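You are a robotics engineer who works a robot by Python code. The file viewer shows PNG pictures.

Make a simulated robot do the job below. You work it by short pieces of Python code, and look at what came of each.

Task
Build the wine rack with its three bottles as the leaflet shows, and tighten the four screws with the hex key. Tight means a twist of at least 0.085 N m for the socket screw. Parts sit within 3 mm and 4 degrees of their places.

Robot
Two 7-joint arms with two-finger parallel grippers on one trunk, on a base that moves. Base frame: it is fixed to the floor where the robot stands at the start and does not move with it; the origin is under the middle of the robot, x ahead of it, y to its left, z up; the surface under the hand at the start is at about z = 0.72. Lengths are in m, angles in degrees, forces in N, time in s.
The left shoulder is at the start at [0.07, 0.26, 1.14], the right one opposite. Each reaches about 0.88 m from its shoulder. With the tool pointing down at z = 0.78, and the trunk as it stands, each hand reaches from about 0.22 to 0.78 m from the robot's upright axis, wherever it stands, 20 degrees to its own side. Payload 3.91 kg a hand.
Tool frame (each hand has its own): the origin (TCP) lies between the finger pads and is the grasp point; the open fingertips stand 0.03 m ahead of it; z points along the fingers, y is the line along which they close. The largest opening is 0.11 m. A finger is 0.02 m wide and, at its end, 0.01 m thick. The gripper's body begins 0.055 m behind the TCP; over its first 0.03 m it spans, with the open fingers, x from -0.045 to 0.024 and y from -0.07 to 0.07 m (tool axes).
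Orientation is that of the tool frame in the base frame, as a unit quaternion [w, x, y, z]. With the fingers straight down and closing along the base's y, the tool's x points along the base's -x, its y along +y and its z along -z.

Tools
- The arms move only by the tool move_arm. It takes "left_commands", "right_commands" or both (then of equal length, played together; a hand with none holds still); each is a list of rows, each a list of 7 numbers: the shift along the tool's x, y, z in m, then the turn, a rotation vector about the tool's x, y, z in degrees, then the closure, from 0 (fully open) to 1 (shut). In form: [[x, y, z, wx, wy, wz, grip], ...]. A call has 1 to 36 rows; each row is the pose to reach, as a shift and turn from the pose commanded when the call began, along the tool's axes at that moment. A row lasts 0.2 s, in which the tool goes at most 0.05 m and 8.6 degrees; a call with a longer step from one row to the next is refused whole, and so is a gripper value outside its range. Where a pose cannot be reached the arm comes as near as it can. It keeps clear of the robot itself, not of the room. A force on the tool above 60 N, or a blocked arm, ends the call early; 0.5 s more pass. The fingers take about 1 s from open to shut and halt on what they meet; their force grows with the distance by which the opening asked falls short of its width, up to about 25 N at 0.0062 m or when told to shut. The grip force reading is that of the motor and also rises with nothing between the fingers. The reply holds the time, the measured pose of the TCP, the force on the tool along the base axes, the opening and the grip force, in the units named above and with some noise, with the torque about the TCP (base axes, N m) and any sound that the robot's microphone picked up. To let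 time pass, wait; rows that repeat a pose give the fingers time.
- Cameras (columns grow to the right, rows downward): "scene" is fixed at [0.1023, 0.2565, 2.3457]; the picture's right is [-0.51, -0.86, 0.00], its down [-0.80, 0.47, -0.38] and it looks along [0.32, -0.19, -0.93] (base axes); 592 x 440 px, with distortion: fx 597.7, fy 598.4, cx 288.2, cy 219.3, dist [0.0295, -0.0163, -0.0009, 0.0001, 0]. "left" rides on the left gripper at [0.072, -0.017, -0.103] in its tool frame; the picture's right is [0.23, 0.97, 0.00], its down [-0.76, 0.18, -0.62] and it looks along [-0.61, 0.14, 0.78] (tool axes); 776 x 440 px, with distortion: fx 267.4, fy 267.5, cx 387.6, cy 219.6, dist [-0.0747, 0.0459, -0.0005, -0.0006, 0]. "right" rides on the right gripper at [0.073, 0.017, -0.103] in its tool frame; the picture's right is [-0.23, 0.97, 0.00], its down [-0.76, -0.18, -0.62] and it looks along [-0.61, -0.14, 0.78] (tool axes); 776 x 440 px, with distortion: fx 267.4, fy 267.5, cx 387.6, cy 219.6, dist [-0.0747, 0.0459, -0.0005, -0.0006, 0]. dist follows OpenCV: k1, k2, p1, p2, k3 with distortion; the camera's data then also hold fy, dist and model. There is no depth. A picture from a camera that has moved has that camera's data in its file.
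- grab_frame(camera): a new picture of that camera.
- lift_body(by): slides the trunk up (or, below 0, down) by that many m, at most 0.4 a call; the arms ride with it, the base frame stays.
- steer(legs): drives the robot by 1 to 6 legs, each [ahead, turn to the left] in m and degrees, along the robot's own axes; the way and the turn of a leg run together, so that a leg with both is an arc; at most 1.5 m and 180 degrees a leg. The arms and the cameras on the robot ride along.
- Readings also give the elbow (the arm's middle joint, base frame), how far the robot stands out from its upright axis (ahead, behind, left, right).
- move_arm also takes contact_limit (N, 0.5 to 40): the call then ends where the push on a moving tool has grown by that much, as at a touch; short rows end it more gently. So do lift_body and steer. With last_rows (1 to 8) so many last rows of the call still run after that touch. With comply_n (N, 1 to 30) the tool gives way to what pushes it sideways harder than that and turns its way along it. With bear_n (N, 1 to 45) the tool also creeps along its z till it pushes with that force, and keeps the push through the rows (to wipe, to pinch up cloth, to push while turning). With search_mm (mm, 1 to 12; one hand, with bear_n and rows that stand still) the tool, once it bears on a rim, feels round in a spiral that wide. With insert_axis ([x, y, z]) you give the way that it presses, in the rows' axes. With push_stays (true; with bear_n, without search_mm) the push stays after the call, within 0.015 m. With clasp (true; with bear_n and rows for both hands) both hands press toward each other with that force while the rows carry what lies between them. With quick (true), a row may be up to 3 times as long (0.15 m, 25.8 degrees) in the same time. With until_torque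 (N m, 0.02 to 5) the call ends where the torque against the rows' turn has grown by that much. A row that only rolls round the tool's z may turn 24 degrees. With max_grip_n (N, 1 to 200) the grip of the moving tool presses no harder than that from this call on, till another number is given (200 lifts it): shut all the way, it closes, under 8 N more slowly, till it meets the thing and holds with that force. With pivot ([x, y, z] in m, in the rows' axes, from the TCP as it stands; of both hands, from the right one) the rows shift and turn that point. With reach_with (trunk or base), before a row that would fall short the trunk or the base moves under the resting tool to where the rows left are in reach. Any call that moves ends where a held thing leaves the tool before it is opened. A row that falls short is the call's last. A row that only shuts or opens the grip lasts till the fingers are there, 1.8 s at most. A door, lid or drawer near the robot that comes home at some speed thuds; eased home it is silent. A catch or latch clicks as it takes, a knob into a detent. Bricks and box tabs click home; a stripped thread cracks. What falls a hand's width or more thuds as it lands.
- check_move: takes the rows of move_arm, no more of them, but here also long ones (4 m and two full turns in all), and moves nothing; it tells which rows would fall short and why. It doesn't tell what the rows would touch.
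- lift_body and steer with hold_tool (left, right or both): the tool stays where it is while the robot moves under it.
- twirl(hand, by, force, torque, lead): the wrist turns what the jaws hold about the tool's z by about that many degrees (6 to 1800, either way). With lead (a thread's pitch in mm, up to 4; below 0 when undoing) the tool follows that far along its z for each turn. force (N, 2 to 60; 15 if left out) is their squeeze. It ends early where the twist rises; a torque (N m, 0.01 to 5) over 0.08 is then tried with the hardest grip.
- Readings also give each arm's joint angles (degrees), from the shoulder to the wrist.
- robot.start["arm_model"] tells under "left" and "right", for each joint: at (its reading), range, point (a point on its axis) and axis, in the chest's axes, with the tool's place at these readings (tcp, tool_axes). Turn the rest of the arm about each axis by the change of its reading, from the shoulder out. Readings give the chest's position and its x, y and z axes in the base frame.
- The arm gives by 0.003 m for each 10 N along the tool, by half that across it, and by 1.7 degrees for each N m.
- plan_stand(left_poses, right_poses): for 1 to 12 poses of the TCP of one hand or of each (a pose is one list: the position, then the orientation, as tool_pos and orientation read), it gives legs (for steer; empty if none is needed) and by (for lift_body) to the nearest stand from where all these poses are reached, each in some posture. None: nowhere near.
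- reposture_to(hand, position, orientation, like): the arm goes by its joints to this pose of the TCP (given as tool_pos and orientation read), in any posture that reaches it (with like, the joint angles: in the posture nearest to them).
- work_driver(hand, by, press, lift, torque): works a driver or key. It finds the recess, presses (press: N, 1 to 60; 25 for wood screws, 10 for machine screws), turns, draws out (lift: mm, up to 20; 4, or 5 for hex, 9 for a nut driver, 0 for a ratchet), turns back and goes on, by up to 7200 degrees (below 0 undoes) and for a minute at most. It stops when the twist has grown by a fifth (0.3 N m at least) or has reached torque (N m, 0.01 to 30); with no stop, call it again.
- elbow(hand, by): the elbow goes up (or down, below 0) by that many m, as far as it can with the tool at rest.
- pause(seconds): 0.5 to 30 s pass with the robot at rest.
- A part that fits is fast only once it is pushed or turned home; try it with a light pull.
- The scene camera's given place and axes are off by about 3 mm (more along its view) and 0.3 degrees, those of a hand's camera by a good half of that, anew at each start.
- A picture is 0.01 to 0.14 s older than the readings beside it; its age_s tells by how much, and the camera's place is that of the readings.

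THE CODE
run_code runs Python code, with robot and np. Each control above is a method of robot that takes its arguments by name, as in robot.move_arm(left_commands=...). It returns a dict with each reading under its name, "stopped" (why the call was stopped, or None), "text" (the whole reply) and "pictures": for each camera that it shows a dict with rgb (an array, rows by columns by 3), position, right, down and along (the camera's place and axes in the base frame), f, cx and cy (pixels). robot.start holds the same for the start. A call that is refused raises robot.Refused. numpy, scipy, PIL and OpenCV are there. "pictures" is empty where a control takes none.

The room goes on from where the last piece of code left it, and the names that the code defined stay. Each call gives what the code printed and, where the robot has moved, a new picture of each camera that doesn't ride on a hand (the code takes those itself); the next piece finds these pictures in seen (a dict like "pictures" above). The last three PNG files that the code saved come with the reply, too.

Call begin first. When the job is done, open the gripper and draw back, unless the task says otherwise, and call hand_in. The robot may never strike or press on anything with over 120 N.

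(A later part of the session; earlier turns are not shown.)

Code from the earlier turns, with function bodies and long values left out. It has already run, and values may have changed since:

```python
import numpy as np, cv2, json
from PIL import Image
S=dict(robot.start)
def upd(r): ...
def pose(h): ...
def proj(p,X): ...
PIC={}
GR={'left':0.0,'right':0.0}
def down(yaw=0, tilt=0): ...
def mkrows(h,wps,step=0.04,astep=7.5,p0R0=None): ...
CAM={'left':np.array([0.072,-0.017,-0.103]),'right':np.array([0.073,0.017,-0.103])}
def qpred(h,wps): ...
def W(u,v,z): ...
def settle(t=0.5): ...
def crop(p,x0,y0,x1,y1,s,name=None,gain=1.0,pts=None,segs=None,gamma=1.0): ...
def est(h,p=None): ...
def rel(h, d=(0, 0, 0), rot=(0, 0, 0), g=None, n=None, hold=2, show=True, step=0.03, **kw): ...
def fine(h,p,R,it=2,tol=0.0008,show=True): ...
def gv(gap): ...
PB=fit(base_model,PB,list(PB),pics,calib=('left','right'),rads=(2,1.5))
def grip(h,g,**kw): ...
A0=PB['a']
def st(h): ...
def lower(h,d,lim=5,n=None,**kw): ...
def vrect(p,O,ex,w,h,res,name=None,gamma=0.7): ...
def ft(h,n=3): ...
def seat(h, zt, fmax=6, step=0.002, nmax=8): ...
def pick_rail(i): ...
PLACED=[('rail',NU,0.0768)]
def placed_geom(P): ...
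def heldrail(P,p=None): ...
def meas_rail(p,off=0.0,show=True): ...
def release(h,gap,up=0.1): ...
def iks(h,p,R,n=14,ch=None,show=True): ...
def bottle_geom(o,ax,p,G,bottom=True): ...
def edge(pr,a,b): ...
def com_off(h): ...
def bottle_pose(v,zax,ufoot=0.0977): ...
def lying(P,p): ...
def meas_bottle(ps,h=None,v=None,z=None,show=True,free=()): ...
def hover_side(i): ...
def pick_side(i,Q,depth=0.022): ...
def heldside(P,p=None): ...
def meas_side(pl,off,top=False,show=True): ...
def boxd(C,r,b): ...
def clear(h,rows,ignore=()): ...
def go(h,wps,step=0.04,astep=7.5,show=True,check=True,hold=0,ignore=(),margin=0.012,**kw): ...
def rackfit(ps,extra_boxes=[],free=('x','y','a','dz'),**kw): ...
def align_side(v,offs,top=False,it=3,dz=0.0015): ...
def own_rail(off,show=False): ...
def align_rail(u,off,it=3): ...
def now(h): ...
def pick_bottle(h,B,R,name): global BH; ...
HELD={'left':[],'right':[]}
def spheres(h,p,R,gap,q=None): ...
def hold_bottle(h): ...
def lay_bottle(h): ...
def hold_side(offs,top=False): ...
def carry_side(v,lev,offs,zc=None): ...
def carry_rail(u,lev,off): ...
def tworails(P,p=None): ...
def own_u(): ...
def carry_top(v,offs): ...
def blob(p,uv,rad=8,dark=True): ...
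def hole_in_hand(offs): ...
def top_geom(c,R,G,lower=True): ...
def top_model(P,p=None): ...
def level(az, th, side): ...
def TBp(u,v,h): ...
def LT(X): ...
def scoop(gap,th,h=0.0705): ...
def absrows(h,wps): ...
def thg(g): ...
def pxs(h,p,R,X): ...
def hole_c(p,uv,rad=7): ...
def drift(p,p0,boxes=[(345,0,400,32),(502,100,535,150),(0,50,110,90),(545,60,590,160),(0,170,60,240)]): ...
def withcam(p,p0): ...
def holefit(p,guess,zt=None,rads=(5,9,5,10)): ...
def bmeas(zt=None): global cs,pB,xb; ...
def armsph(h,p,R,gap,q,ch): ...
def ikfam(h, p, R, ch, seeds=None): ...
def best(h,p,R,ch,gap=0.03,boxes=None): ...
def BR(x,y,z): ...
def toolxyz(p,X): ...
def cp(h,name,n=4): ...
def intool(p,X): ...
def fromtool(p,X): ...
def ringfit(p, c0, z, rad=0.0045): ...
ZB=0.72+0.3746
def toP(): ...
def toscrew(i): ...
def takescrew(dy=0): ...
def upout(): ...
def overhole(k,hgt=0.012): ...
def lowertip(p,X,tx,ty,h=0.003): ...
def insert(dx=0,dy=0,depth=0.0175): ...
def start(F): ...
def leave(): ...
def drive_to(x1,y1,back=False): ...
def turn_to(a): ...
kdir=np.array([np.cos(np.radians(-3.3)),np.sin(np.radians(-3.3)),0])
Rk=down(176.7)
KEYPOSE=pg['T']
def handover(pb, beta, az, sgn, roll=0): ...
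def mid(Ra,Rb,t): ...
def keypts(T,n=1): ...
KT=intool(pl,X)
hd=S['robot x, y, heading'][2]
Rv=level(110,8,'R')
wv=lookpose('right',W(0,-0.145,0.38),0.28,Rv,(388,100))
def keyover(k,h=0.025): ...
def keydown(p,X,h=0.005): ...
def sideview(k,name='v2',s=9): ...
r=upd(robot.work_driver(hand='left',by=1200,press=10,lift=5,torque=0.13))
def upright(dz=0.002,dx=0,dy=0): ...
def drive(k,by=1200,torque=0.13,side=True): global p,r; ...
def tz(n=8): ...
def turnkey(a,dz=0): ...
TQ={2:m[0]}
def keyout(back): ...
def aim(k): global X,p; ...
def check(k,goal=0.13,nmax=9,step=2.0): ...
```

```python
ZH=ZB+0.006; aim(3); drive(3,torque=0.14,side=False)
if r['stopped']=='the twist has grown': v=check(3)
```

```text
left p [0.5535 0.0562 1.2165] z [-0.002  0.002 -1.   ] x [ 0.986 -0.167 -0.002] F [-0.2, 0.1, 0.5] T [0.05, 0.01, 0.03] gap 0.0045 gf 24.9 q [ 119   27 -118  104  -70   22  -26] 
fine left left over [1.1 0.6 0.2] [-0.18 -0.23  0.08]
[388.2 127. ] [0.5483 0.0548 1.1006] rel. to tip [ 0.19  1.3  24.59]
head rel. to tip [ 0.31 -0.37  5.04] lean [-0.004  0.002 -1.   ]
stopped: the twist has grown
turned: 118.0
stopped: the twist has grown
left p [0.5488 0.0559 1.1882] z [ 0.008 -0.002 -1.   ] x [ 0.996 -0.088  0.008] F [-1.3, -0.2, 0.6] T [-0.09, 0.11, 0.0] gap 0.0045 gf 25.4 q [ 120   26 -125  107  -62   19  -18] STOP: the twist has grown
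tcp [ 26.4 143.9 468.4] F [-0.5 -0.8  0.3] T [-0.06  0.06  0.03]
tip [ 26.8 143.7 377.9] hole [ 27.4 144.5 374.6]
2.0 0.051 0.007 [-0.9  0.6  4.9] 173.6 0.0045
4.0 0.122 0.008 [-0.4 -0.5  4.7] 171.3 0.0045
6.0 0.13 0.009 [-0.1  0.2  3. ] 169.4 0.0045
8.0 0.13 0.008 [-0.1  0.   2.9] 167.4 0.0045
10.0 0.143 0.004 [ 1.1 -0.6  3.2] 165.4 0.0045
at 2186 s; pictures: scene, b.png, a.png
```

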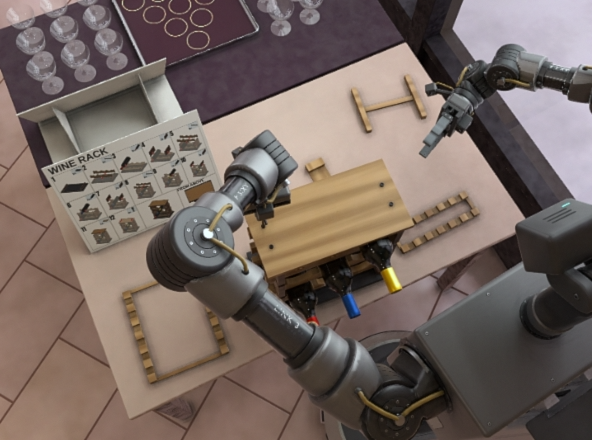

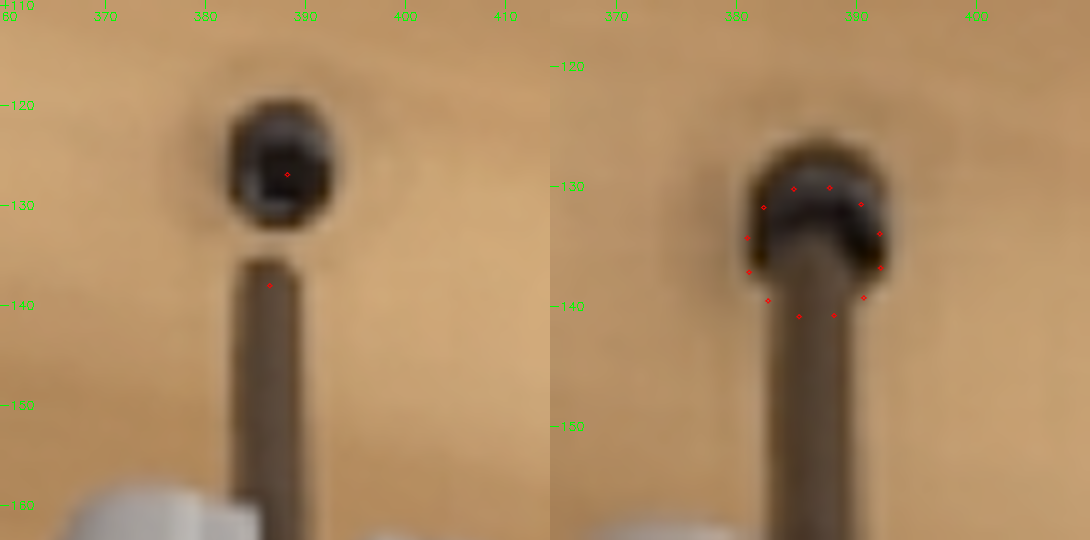

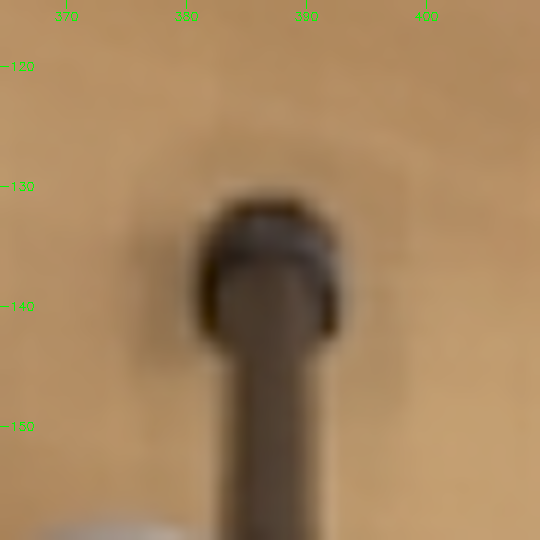

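```python
keyout(3.5); ZH=ZB+0.0055; aim(2); drive(2,by=120,torque=0.13)
```

```text
unwound 0.012 [-0.2  0.3  5.3]
left p [0.5488 0.0545 1.2129] z [ 0.012  0.001 -1.   ] x [ 0.98  -0.199  0.012] F [-0.5, 0.3, -0.4] T [0.03, 0.03, 0.02] gap 0.0045 gf 24.9 q [ 122   26 -124  107  -64   21  -25] 
left p [ 0.5018 -0.2283  1.2176] z [-0.    -0.002 -1.   ] x [ 0.986 -0.167  0.   ] F [-1.0, 0.0, 0.7] T [0.01, 0.0, 0.0] gap 0.0045 gf 25.5 q [ 119  -11 -111   89  -63   29    1] 
fine left left over [0.4 1.  0.5] [0.08 0.02 0.09]
[387.6 129. ] [ 0.4997 -0.2311  1.1001] rel. to tip [-1.58  1.2  24.48]
head rel. to tip [-0.87  0.82  4.98] lean [ 0.    -0.001 -1.   ]
stopped: the twist has grown
turned: 3.0
stopped: the twist has grown
left p [ 0.5018 -0.2301  1.1883] z [-0.02   0.002 -1.   ] x [ 0.515 -0.857 -0.012] F [-1.3, -1.1, 0.5] T [-0.03, 0.12, 0.01] gap 0.0045 gf 25.1 q [ 119  -13 -119   90  -54   30  -45] STOP: the twist has grown
tcp [  27.5 -146.6  467.7] F [-0.9 -0.3  0.2] T [ 0.02  0.11 -0.02]
tip [  25.4 -146.4  377.2] hole [  26.9 -145.1  374.6]
at 2221 s; pictures: scene, b.png, a.png
```

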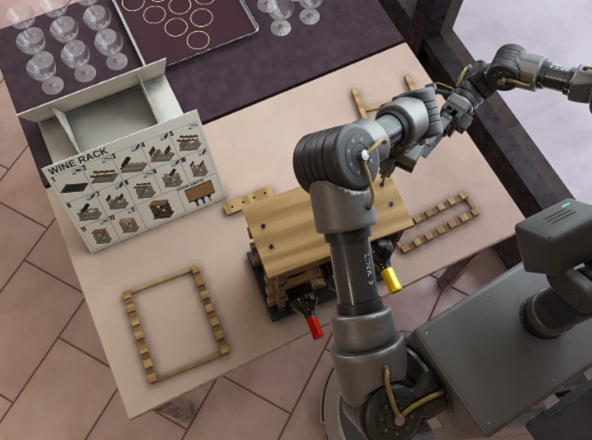

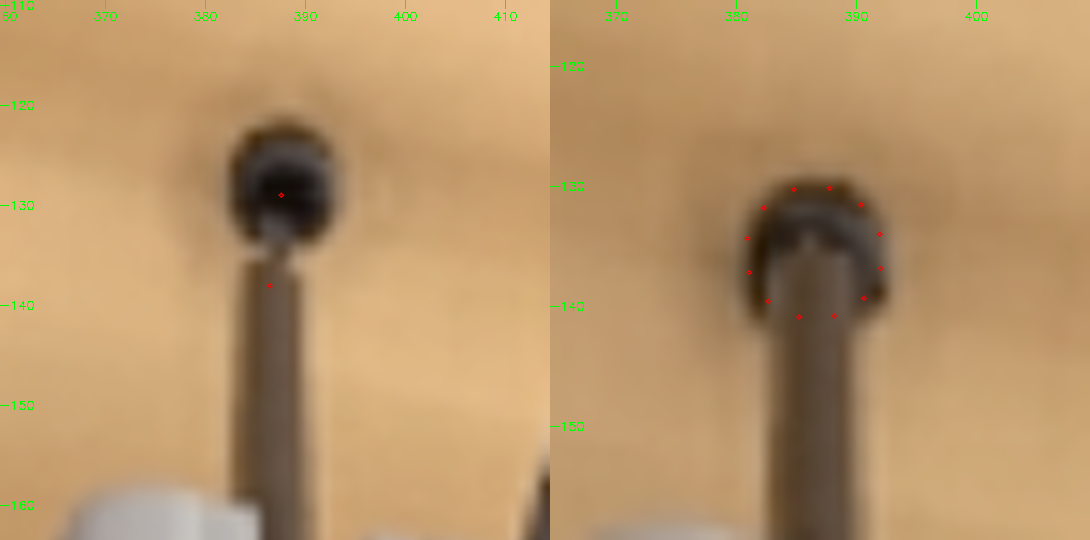

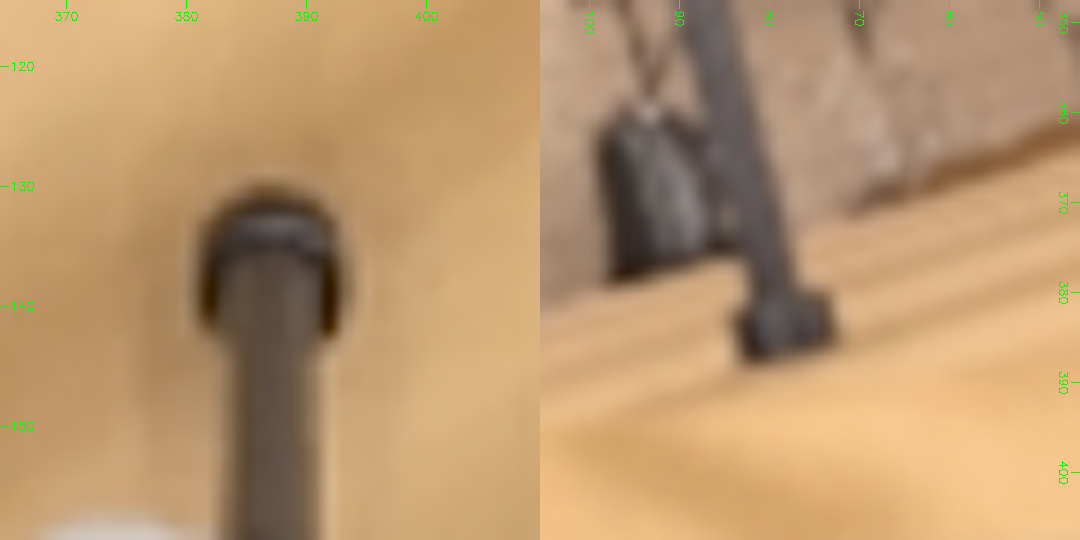

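```python
v=check(2,goal=0.125); keyout(3.5); print(TQ)
p=cp('left','d5',5); crop(p,350,100,425,190,7,'a.png',gamma=0.7,pts=proj(p,fromtool(p,KT)))
```

```text
2.0 0.028 0.007 [-0.4  0.3  2.7] 119.3 0.0045
4.0 0.09 0.007 [-0.7 -0.4  3.2] 117.1 0.0045
6.0 0.123 0.009 [-0.5  0.5  5.5] 115.3 0.0045
8.0 0.134 0.005 [-0.7  0.5  5.9] 113.2 0.0045
unwound 0.013 [-0.1  0.5  3.2]
left p [ 0.5014 -0.2307  1.2131] z [-0.012  0.    -1.   ] x [ 0.446 -0.895 -0.005] F [0.2, 0.7, 0.5] T [-0.03, 0.0, -0.01] gap 0.0045 gf 24.9 q [ 122  -12 -118   90  -54   32  -50] 
{2: 0.13426361428960587, 0: 0.13006774751924602, 1: 0.14494622406298094, 3: 0.14327892187928956}
at 2245 s; pictures: scene, a.png
```

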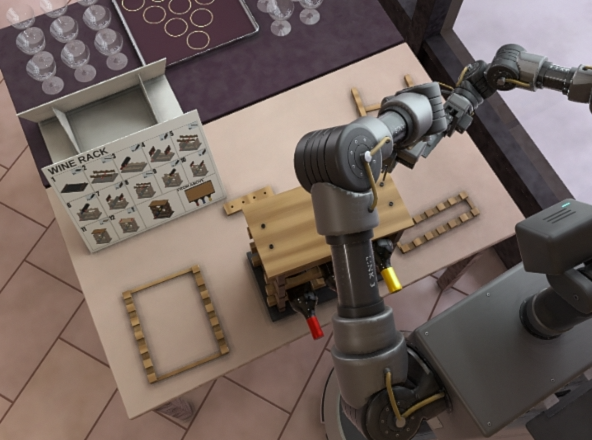

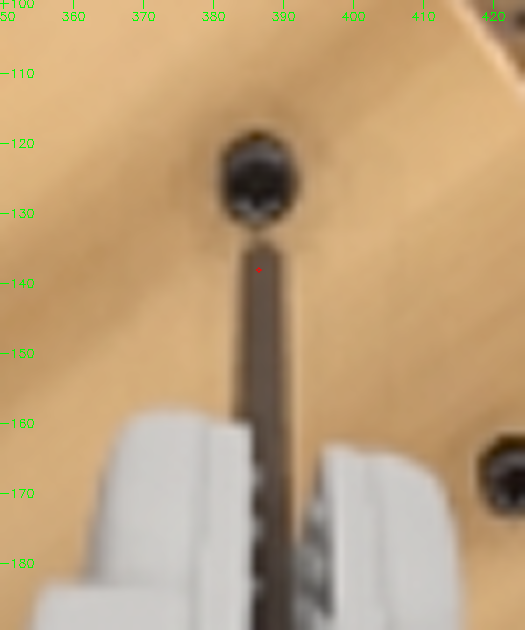

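```python
t,R=pose('left'); r=go('left',[(t+[0,0,0.05],R),(BR(0.47,0.2,1.28),down(170+hd))],hold=0)
hd=S['robot x, y, heading'][2]; wR0,_=handover(BR(0.49,0.0,1.27),30,-90,-1,-20)
r=go('right',[(wv[0]+[0.03,-0.04,0.08],Rv,gv(0.03)),(BR(0.56,-0.27,1.27),wR0[1])],hold=0); print(S['right_elbow'])
turn_to(20); hd=S['robot x, y, heading'][2]
pb=BR(0.49,0.0,1.27); wR,wL=handover(pb,30,-90,-1,-20)
r=go('left',[wL],hold=2); fine('left',*wL,it=1)
zR=wR[1][:,2]
r=go('right',[(wR[0]-zR*0.09,wR[1]),(wR[0]-zR*0.03,wR[1])],hold=2,margin=0.005,ignore=('other',)); fine('right',wR[0]-zR*0.03,wR[1],it=1); print(now('right'))
pl=cp('left','hb1',5); pr=cp('right','hb1r',5)
ax=fromtool(pl,[[KT[0],KT[1],z] for z in (-0.003,0.03,0.05,0.07,KT[2])]); print(np.round(intool(pr,ax)*1000,1))
crop(pl,340,100,470,190,7,'a.png',gamma=0.7,pts=proj(pl,ax)); crop(pr,300,30,450,220,5,'b.png',gamma=0.7,pts=proj(pr,ax))
```

```text
left p [0.5003 0.038  1.2806] z [-0.002 -0.002 -1.   ] x [ 0.986 -0.165 -0.002] F [0.6, 0.1, -0.9] T [-0.02, -0.01, 0.04] gap 0.0045 gf 25.2 q [ 131   27 -119  115  -66   29  -15] 
right p [ 0.5968 -0.4343  1.2708] z [-0.356  0.81  -0.466] x [-0.006  0.497  0.868] F [0.1, 0.2, 0.9] T [-0.03, -0.05, -0.02] gap 0.0301 gf 0.0 q [ 112   43 -134   76  -12   81 -112] 
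[0.3876, -0.6648, 1.4782]
None [0.0301, -0.1707, 19.9]
left p [ 0.4906 -0.0048  1.2661] z [ 0.168 -0.469 -0.867] x [ 0.782  0.599 -0.172] F [1.6, -0.1, 0.2] T [-0.01, 0.0, -0.02] gap 0.0045 gf 25.2 q [ 114   20 -103  107  -47   19   28] 
fine left left over [-0.8  0.5  0.2] [-0.1  -0.16  0.15]
right p [ 0.534  -0.0671  1.2431] z [-0.599  0.647 -0.472] x [-0.171  0.472  0.865] F [-0.5, 0.1, 0.2] T [-0.01, 0.02, -0.01] gap 0.0301 gf 0.1 q [ 104   34 -118   97  -11   49  -98] 
fine right left over [-0.  -0.2  0.2] [ 0.08  0.05 -0.06]
{'other': 0.024}
[[ 60.   -0.1  54.3]
 [ 27.   -0.2  54.5]
 [  7.   -0.2  54.6]
 [-13.   -0.3  54.7]
 [-33.5  -0.3  54.8]]
at 2260 s; pictures: scene, a.png, b.png
```

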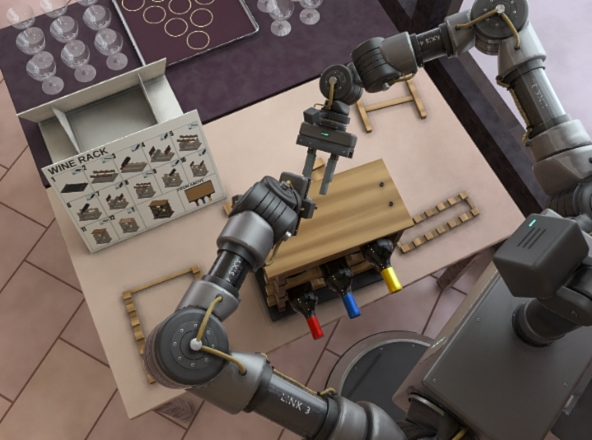

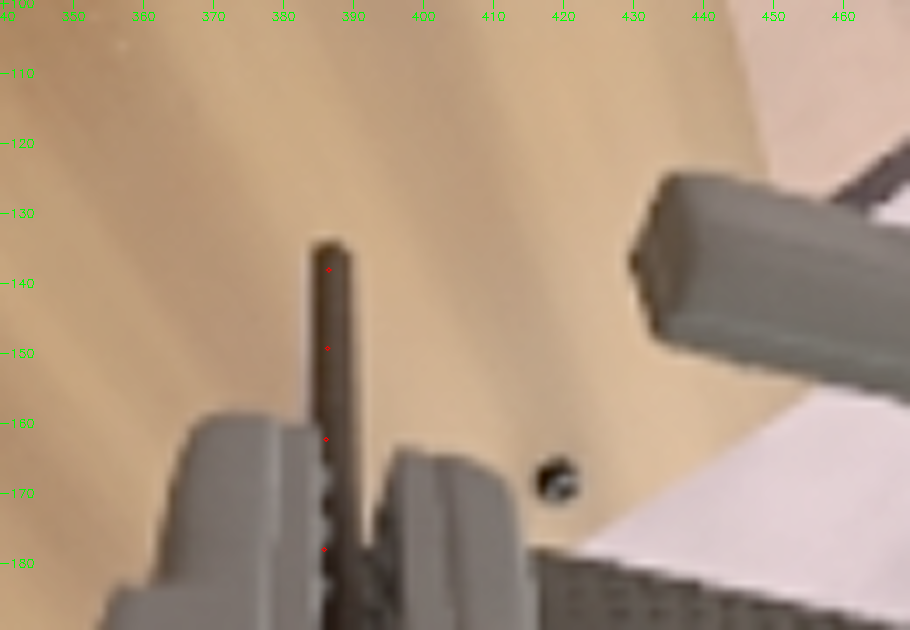

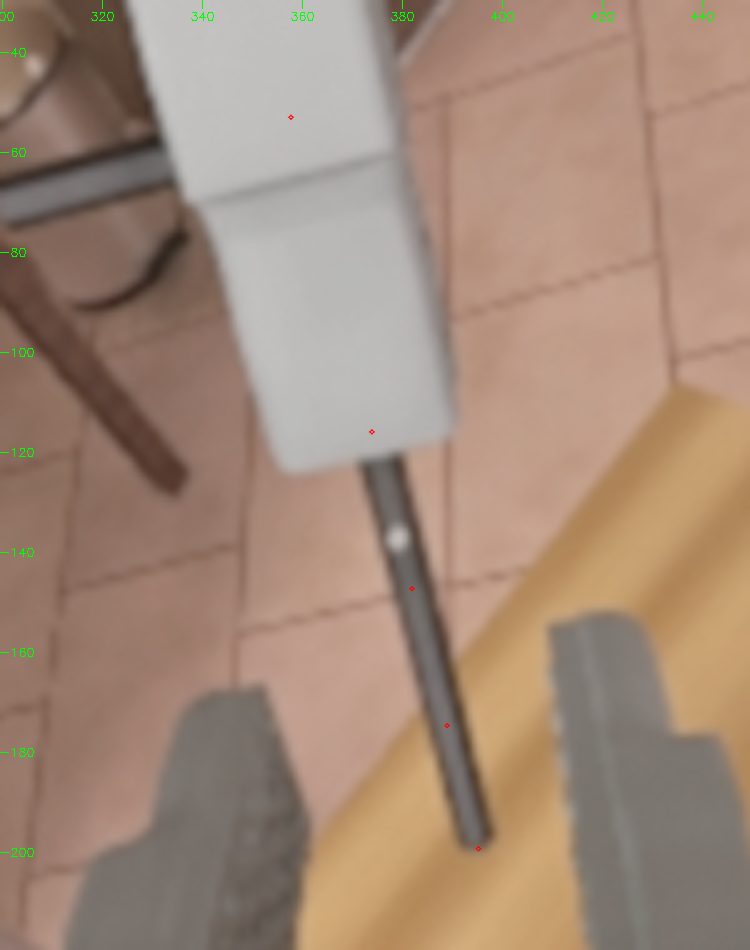

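```python
r=rel('right',pr['T'][1][:,2]*0.0295,n=6,hold=2,contact_limit=2.5)
upd(robot.move_arm(right_commands=[[0,0,0,0,0,0,gv(g)] for g in (0.022,0.015,0.01,0.01)])); GR['right']=gv(0.01)
pl=cp('left','hb2',4); pr=cp('right','hb2r',4); ax=fromtool(pl,[[KT[0],KT[1],z] for z in (-0.003,KT[2])]); print(np.round(intool(pr,ax)*1000,1))
a=crop(pr,340,120,430,230,6,gamma=0.7); b=crop(PIC['ho3r'],340,120,430,230,6,gamma=0.7); Image.fromarray(np.hstack([a,b])).save('b.png')
a=crop(pl,350,120,440,200,6,gamma=0.7); b=crop(PIC['ho4'],350,120,440,200,6,gamma=0.7); Image.fromarray(np.hstack([a,b])).save('a.png')
```

```text
right p [ 0.5174 -0.0465  1.2318] z [-0.599  0.647 -0.472] x [-0.171  0.472  0.865] F [0.6, -1.5, 0.2] T [0.01, 0.01, 0.0] gap 0.0301 gf 0.1 q [ 103   32 -118   98  -11   45  -98] 
[[ 58.4  -0.6  26.7]
 [-35.1  -0.7  27.3]]
at 2265 s; pictures: scene, b.png, a.png
```

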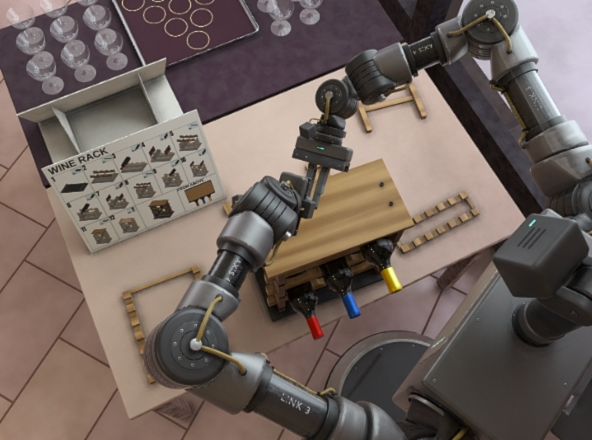

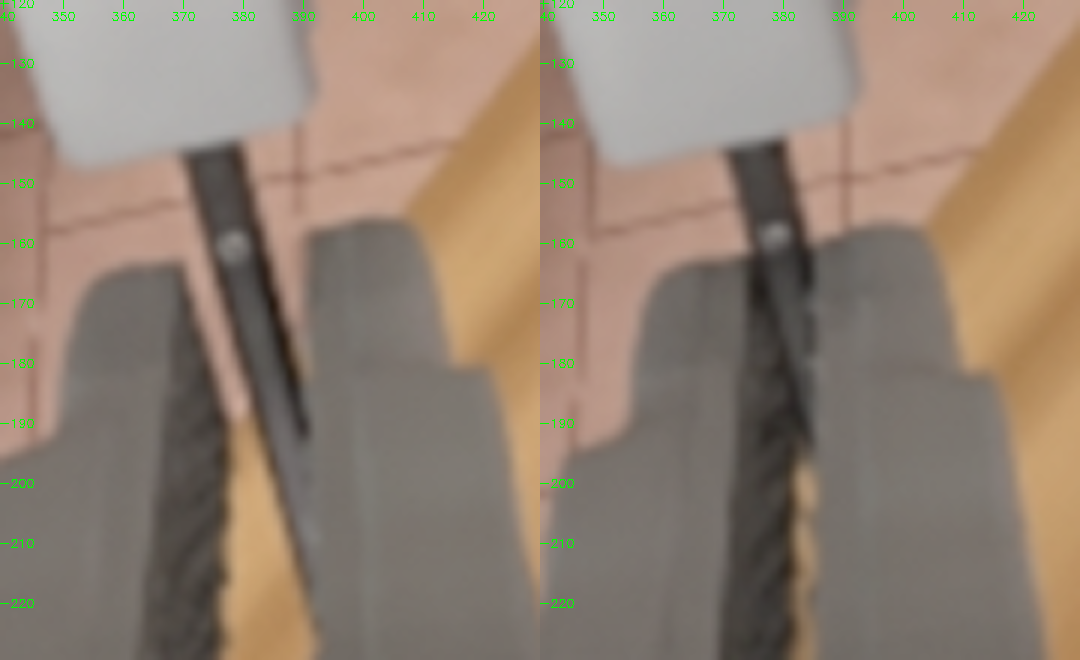

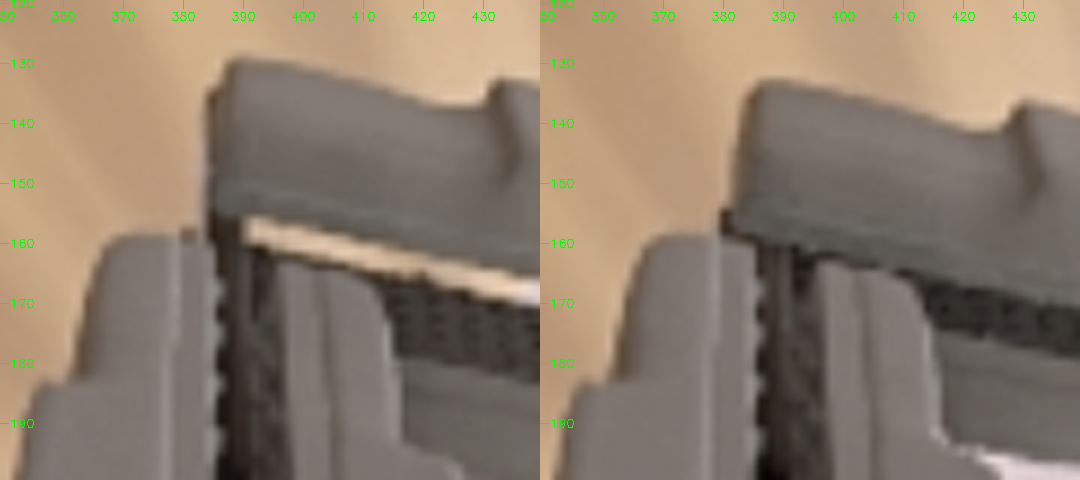

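```python
rel('right',pr['T'][1]@np.array([-0.001,-0.0004,0.002]),n=1,hold=2,show=False)
grip('right',1.0,max_grip_n=200); settle(); print(S['left_mean force'],S['right_mean force'])
pl=cp('left','hb3',4); a=crop(pl,350,120,440,200,6,gamma=0.7); b=crop(PIC['ho4'],350,120,440,200,6,gamma=0.7); Image.fromarray(np.hstack([a,b])).save('a.png')
assert 0.004<S['right_finger_gap']<0.005 and S['right_gripper_force']>20
grip('left',gv(0.03)); HELD['left']=[]
r=rel('left',-pl['T'][1][:,2]*0.06,n=8,hold=0,contact_limit=2.5); assert r['stopped'] is None
r=rel('left',-pl['T'][1][:,2]*0.08)
pr=cp('right','hb3r',4); a=crop(pr,260,40,430,200,4,gamma=0.7); b=crop(PIC['k8'],260,40,430,200,4,gamma=0.7); Image.fromarray(np.hstack([a,b])).save('b.png'); print(S['right_finger_gap'])
```

```text
right p [ 0.5152 -0.0468  1.2305] z [-0.599  0.648 -0.47 ] x [-0.171  0.47   0.866] F [0.1, -0.5, 0.0] T [0.02, 0.0, 0.02] gap 0.0045 gf 25.2 q [ 102   32 -118   98  -11   45  -98] 
[0.73, 0.34, -0.22] [-0.08, -0.53, -0.17]
left p [ 0.4921 -0.0064  1.2669] z [ 0.175 -0.473 -0.864] x [ 0.785  0.597 -0.168] F [0.4, -1.3, 0.1] T [-0.02, -0.03, 0.02] gap 0.0294 gf 0.0 q [ 114   20 -103  108  -47   18   28] 
left p [0.4809 0.0207 1.3209] z [ 0.175 -0.472 -0.864] x [ 0.784  0.598 -0.168] F [-1.0, -0.2, 1.2] T [0.03, -0.04, 0.05] gap 0.0294 gf 0.1 q [ 119   24 -100  108  -50   25   27] 
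left p [0.47   0.0583 1.3888] z [ 0.171 -0.472 -0.865] x [ 0.785  0.596 -0.171] F [-0.6, -0.7, 0.2] T [-0.02, 0.02, -0.01] gap 0.0294 gf 0.1 q [ 126   28 -100  105  -54   36   24] 
0.0045
at 2274 s; pictures: scene, a.png, b.png
```

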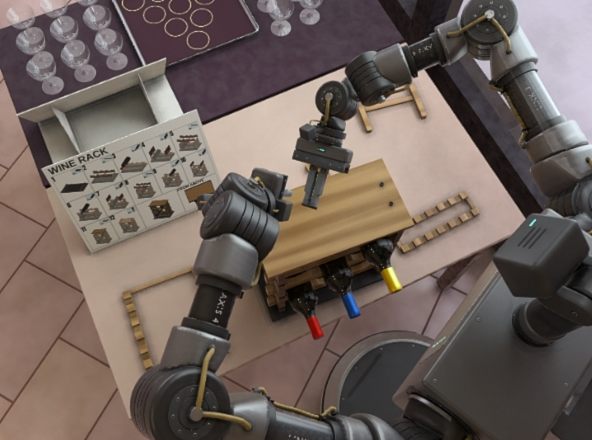

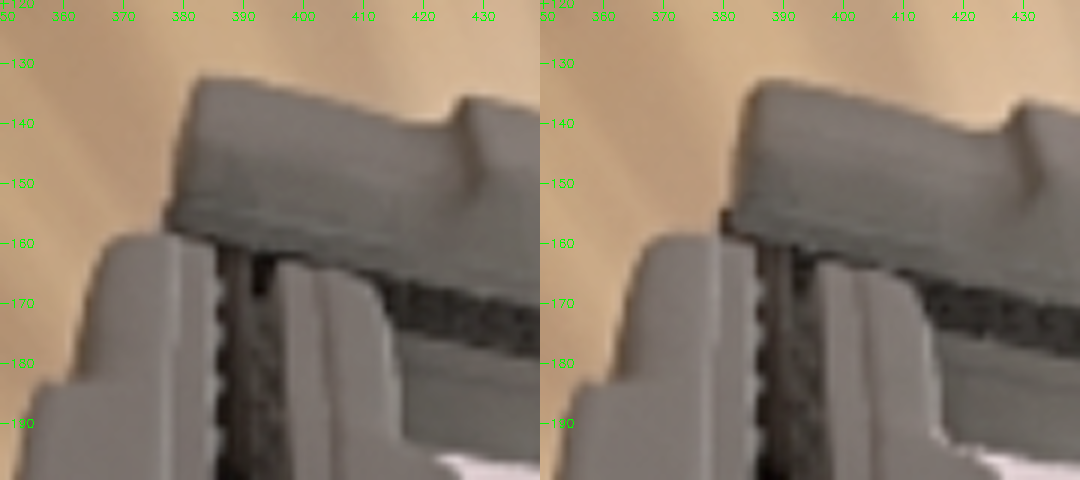

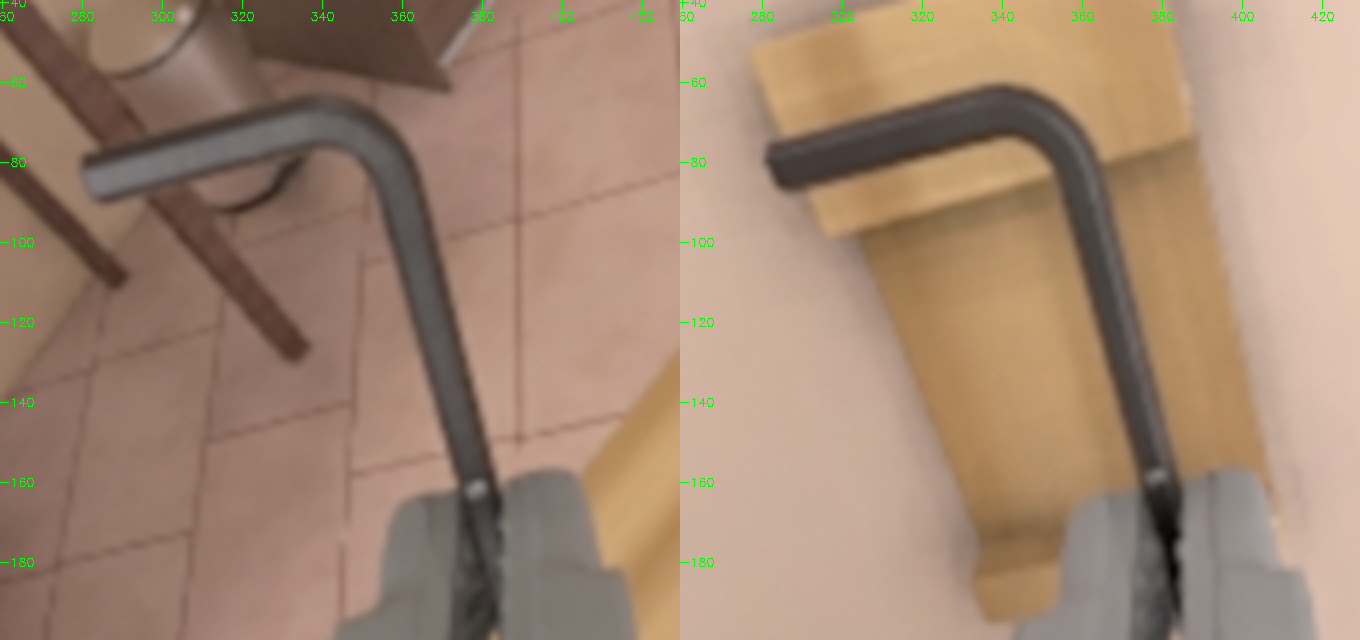

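```python
r=go('left',[(BR(0.45,0.3,1.33),down(180+hd))],hold=0)
t,R=pose('right'); Re=down(150+hd); r=go('right',[(BR(0.52,-0.25,1.30),mid(R,Re,0.45)),(BR(0.46,-0.435,1.33),Re)],hold=0)
turn_to(50.5); hd=S['robot x, y, heading'][2]
r=upd(robot.lift_body(by=float(1.245-S['chest position'][2]))); settle(); print(now('right'),now('left'))
r=go('right',[(np.array([0.72,-0.1,1.15]),down(195)),(np.array([0.745,-0.13,1.03]),down(190)),(np.array([0.745,-0.25,0.93]),Rk)],hold=0,margin=0.03)
tk=KEYPOSE[0]+kdir*0.0008
r=go('right',[(tk+[0,0,0.03],Rk),(tk+[0,0,0.008],Rk)],hold=2); fine('right',tk+[0,0,0.008],Rk,it=1)
pr=cp('right','kb1',4); a=crop(pr,250,30,440,240,4,gamma=0.7); b=crop(PIC['k7'],250,30,440,240,4,gamma=0.7); Image.fromarray(np.hstack([a,b])).save('b.png')
```

```text
left p [0.3473 0.2635 1.3328] z [-0.002 -0.    -1.   ] x [ 0.939  0.343 -0.002] F [-0.8, -0.5, -0.8] T [0.0, 0.0, 0.01] gap 0.0294 gf 0.1 q [ 142   39 -124  118  -74   35  -18] 
right p [ 0.6108 -0.425   1.3289] z [ 0.001  0.006 -1.   ] x [ 0.984 -0.177 -0.001] F [0.3, -0.4, -0.9] T [0.03, 0.0, 0.01] gap 0.0045 gf 25.1 q [ 147   50 -138  106  -82   32  -16] 
None [0.035, -0.1711, 51.1]
{'top': 0.085} {}
right p [ 0.7463 -0.2486  0.9299] z [ 0.002 -0.004 -1.   ] x [ 0.998 -0.058  0.002] F [0.3, -0.7, -0.3] T [0.01, 0.0, -0.01] gap 0.0045 gf 24.9 q [ 116   78 -133   96  -73    3  -20] 
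right p [ 0.7163 -0.2489  0.7734] z [-0.004  0.004 -1.   ] x [ 0.999 -0.054 -0.004] F [0.2, 0.5, 0.0] T [-0.02, 0.02, 0.0] gap 0.0045 gf 25.1 q [  82   73 -124   91  -47   -3  -18] 
fine right left over [0.9 0.9 0.7] [0.05 0.09 0.4 ]
at 2292 s; pictures: scene, b.png
```

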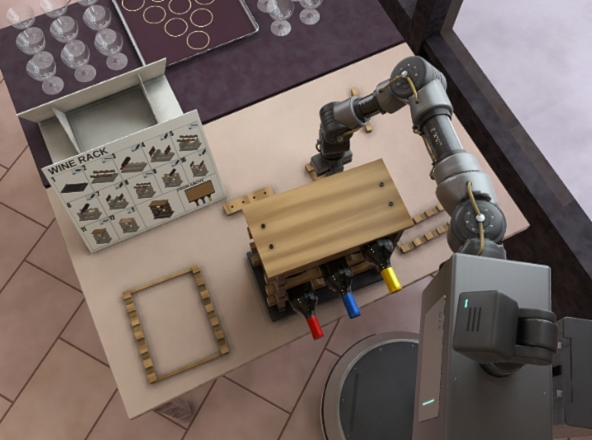

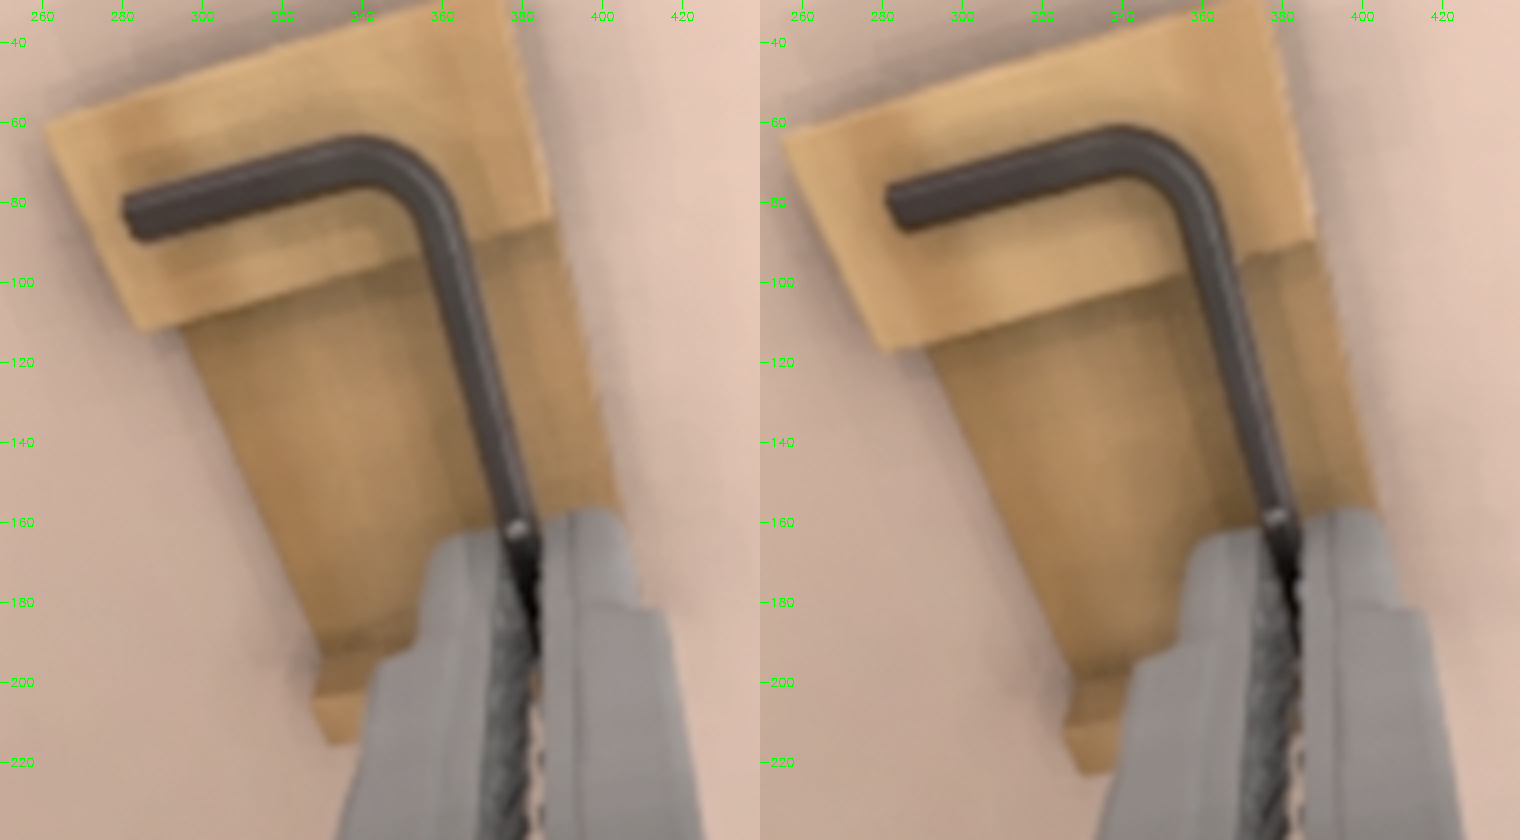

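```python
r=rel('right',np.array([0.001,0.0005,-0.012]),n=14,hold=0,contact_limit=1.5); settle(); t,R=est('right'); print(np.round(t,4),S['right_mean force'])
assert r['stopped'] is not None and t[2]<0.7675
upd(robot.move_arm(right_commands=[[0,0,0,0,0,0,gv(g)] for g in (0.008,0.014,0.022,0.022)])); GR['right']=gv(0.022)
r=rel('right',(0,0,0.034),n=6,hold=2,contact_limit=3)
pr=cp('right','kb2',4); a=crop(pr,260,20,440,220,4,gamma=0.7); b=crop(PIC['k5'],260,20,440,220,4,gamma=0.7); Image.fromarray(np.hstack([a,b])).save('b.png')
```

```text
right p [ 0.7152 -0.2484  0.7635] z [-0.    -0.002 -1.   ] x [ 0.998 -0.064  0.   ] F [-0.4, 0.3, 1.3] T [0.01, 0.04, -0.01] gap 0.0045 gf 25.1 q [  80   72 -124   90  -46   -3  -18] STOP: stopped in row 14 (right hand): the force on the tool changed by as much as was asked; the commanded pose now lies on the row's li
[ 0.7157 -0.248   0.7639] [-0.3, -0.01, 0.43]
right p [ 0.7164 -0.2476  0.7981] z [ 0. -0. -1.] x [ 0.998 -0.064  0.   ] F [0.3, -0.4, 0.3] T [0.02, 0.03, 0.0] gap 0.022 gf 0.0 q [  82   75 -119   93  -53   -4  -18]
at 2299 s; pictures: scene, b.png
```

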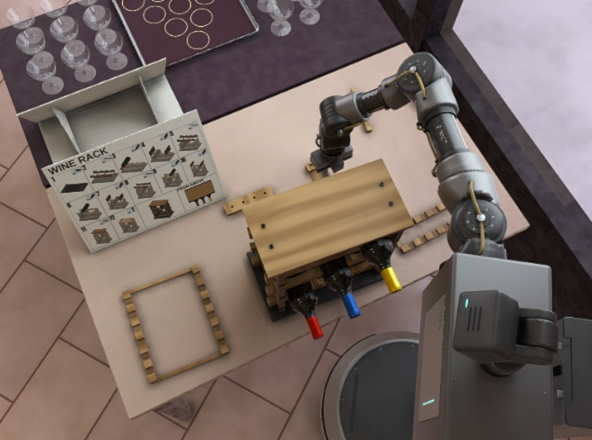

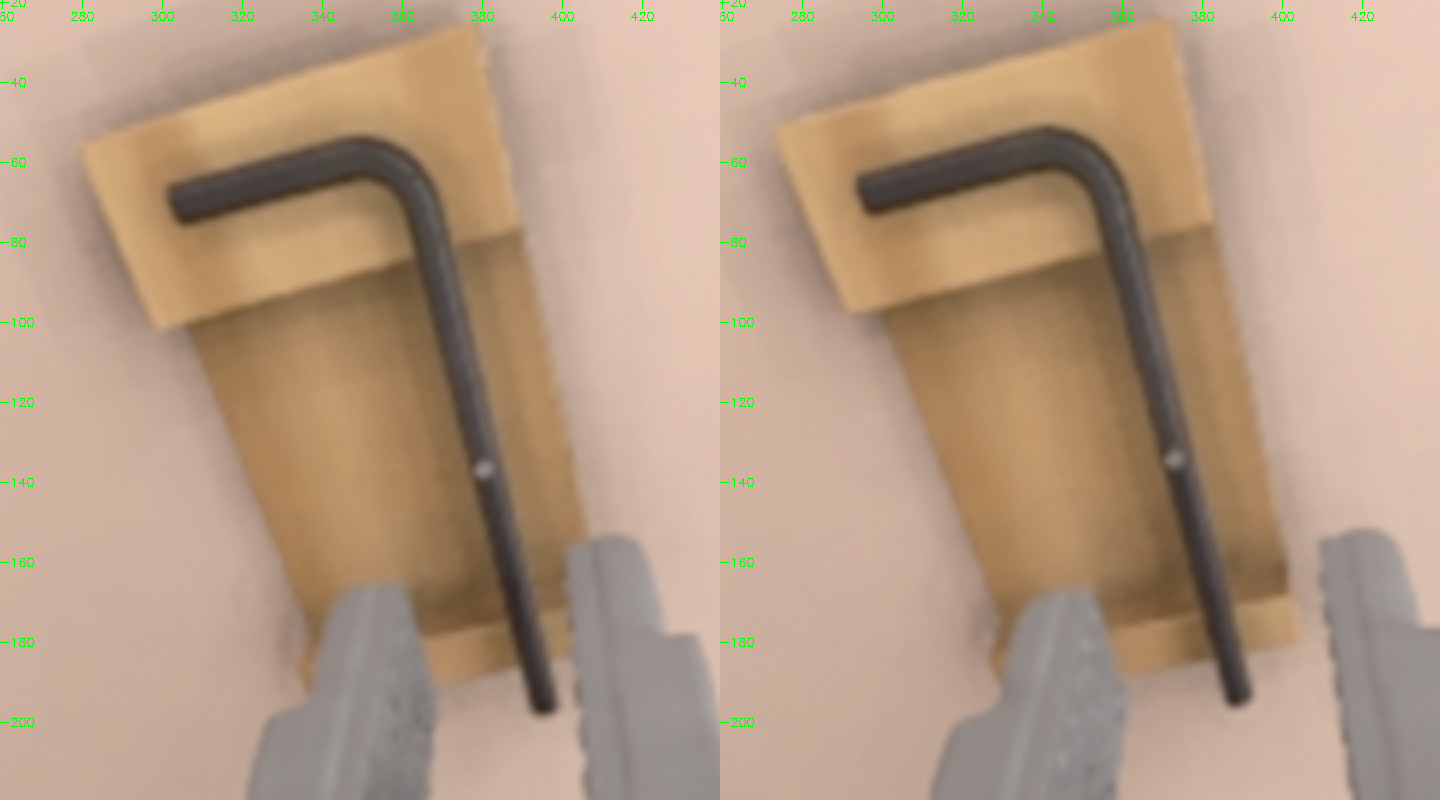

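```python
r=go('right',[(np.array([0.745,-0.25,0.93]),Rk,gv(0.1))],hold=0)
print(PLACED); print(PB); print([k for k in PIC])
```

```text
right p [ 0.7435 -0.2505  0.9333] z [ 0.002  0.004 -1.   ] x [ 0.998 -0.06   0.002] F [-0.1, -0.1, 0.4] T [0.0, 0.03, 0.02] gap 0.0999 gf 0.0 q [  98   81 -108   96  -80    0  -21] 
[('rail', 0.0592, 0.0776), ('rail', -0.0592, 0.0776), ('rail', 0.0592, 0.1875), ('rail', -0.0592, 0.1875), ('rail', 0.0592, 0.2974), ('rail', -0.0592, 0.2974), ('side', 0.1447, 0.1575), ('side', -0.1447, 0.1575), ('side', 0.1447, 0.2674), ('side', -0.1447, 0.2674), ('bottle', 0.0884, 0.0965), ('bottle', 0, 0.2065), ('bottle', -0.0884, 0.3164), ('tside', 0.1447, 0.361), ('tside', -0.1447, 0.361)]
{'x': 0.49907264558073466, 'y': -0.08169996888274295, 'a': -9.415469671039508, 'bu': 0.10463195798625577, 'bv': 0.17965472836195773, 'zb': 0.7394347799006927, 'zs': 0.7668096149316627, 'nu': 0.05916141843370269, 'nw': 0.017280204327169604, 'sv': 0.14471080891234067, 'th': 0.016469730166744887, 'sl': 0.0899212511172146}
['s0', 'l1', 'l2', 'l3', 'l4', 'l5', 'rails1', 'r1', 'r2', 'b1', 'b2', 'b3', 'b4', 'b5', 'b6', 'c1', 'c2', 'c3', 'c5', 'c6', 'c7', 'c8', 'c9', 'c10', 'c11', 'ra1', 'ra2', 'ra3', 'd1', 'd2', 'd3', 'd5', 'd6', 'd7', 'd8', 'sa1', 'sa2', 'sa3', 'p1', 'p2', 'p3', 'p4', 'v1', 'v2', 'v3', 'v4', 'rb1', 'rb2', 'rb3', 'rb4', 'rb5', 'e1', 'e2', 'vr', 'vo', 'bb1', 'bb2', 'g1', 'g2', 'yb0', 'yb1', 'yb2', 'vh', 't1', 't2', 'back', 't3', 'r_a', 's_a', 'r_b', 's_b', 'r_c', 'r_d', 's_c', 'r_e', 'r_f', 'r_g', 'r_h', 'ref_holes', 'r_i', 'r_j', 'scr1', 'scr2', 'key1', 'key3', 'h1', 'h2', 'h3', 'h4', 'i1', 'i2', 'i3', 'i4', 'i5', 'i6', 'side1', 'ov1', 'k4', 'k5', 'k6', 'k7', 'k8', 'ho1', 'ho1r', 'ho2', 'ho2r', 'ho3', 'ho3r', 'ho4', 'ho4r', 'ho5', 'ho5r', 'd4', 'hb1', 'hb1r',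 'hb2', 'hb2r', 'hb3', 'hb3r', 'kb1', 'kb2']
at 2300 s; pictures: scene
```

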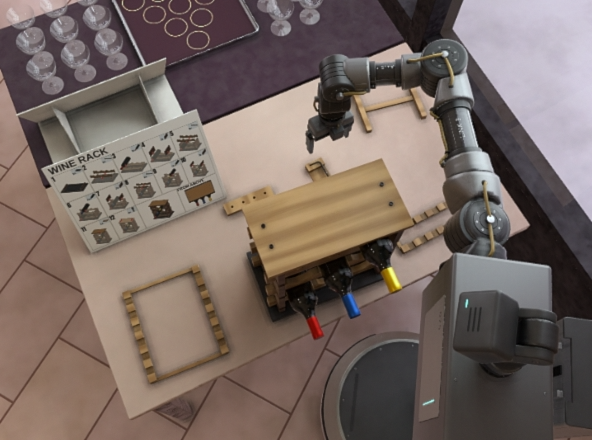

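```python
r=go('right',[(np.array([0.745,-0.13,1.03]),down(190)),(np.array([0.72,-0.1,1.15]),down(195)),(np.array([0.66,-0.09,1.185]),down(200))],hold=0,margin=0.03)
r=upd(robot.lift_body(by=0.08)); settle(); hd=S['robot x, y, heading'][2]
r=go('right',[(BR(0.42,-0.3,1.23),down(165+hd))],hold=0); print(S['right_elbow'],S['stands out'])
r=upd(robot.steer(legs=[[0.12,0]])) if False else None
turn_to(85); r=upd(robot.steer(legs=[[0.2,0]])); print(r['stopped'],S['robot x, y, heading'])
turn_to(-15); r=upd(robot.steer(legs=[[-0.42,0]])); settle(); print(r['stopped'],S['robot x, y, heading'],S['chest position']); st('left'); st('right')
```

```text
right p [ 0.6608 -0.0869  1.1814] z [ 0.001 -0.004 -1.   ] x [ 0.939  0.343 -0.001] F [-0.6, -0.5, -0.5] T [0.04, -0.03, 0.02] gap 0.0999 gf 0.1 q [ 146   49 -136  104  -83   32  -16] 
right p [ 0.5315 -0.0346  1.2267] z [ 0.004 -0.007 -1.   ] x [ 0.805  0.593 -0.001] F [0.1, -0.5, -0.3] T [0.02, 0.01, 0.0] gap 0.0999 gf 0.0 q [ 141   42 -125  126  -70   30    2] 
[0.5847, -0.2691, 1.5382] [0.546, 0.284, 0.556, 0.57]
None [0.0331, -0.1704, 84.7]
None [0.0501, 0.0259, 85.0]
None [0.0501, 0.0278, -14.9]
None [-0.3554, 0.1378, -14.8] [-0.3544, 0.135, 1.3163]
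left p [0.1514 0.3117 1.2728] z [-0.002  0.002 -1.   ] x [ 0.968 -0.25  -0.002] F [-0.3, -1.1, -0.1] T [-0.05, -0.02, -0.01] gap 0.0294 gf 0.0 q [ 143   39 -124  117  -75   36  -19] 
right p [-0.0255 -0.2635  1.2263] z [-0.003 -0.003 -1.   ] x [ 0.872 -0.49  -0.001] F [-0.4, 0.0, -0.3] T [0.01, -0.01, -0.01] gap 0.0999 gf 0.1 q [ 140   42 -125  126  -70   30    2]
at 2320 s; pictures: scene
```

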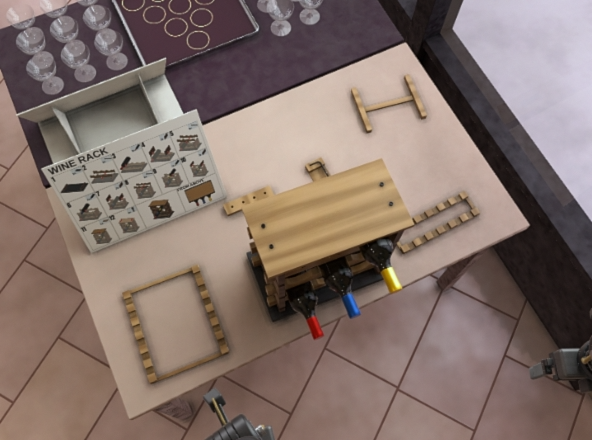

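```python
r=upd(robot.lift_body(by=-0.12)); settle(); hd=S['robot x, y, heading'][2]
Rf=down(180+A0-6,-92); cf=W(-0.47,0.06,0.36); wf=(cf-Rf@CAM['left'],Rf,gv(0.105))
wl=[(BR(0.52,0.24,1.08),down(180+hd,-45),gv(0.105)),wf]
qpred('left',wl); rows=mkrows('left',wl); print(robot.check_move(left_commands=rows)['text'][:200],{k:round(v,3) for k,v in clear('left',rows).items() if v<0.15})
r=go('left',wl,hold=2,margin=0.03); pf1=cp('left','fin1',6)
segs,_=placed_geom(dict(x=PB['x'],y=PB['y'],a=PB['a'],dz=0))
crop(pf1,180,0,600,280,4,'a.png',gamma=0.7)
```

```text
[0.209 0.237 1.08 ] [ 128.   34. -120.  138.  -70.  -29.   11.] 0.0 6
[0.142 0.01  1.012] [ 103.  -23. -147.  114.  -84.  -19.  124.] 0.4143 0
left hand would fall short: row 11, 12, 13, 14 (row 11: joint 3, 5 at its end (1 is at the shoulder); short by 0.037 m and 7.0 degrees; the last pose is in reach with the trunk moved by 0.05 m; with r {'other': np.float64(0.125), 'rack': np.float64(0.141)}
Traceback (most recent call last):
  File "code224", line 5, in <module>
    r=go('left',wl,hold=2,margin=0.03); pf1=cp('left','fin1',6)
  File "code75", line 36, in go
    if 'every row is in reach' not in c['text']: raise RuntimeError(c['text'])
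                                                 ^^^^^^^^^^^^^^^^^^^^^^^^^^^^^
RuntimeError: left hand would fall short: row 11, 12, 13, 14, 15, 16 (row 11: joint 3, 5 at its end (1 is at the shoulder); short by 0.037 m and 7.0 degrees; the last pose is in reach with the trunk moved by 0.05 m; with reach_with the robot looks for a place from which the rows are in reach)
at 2322 s; pictures: scene
```

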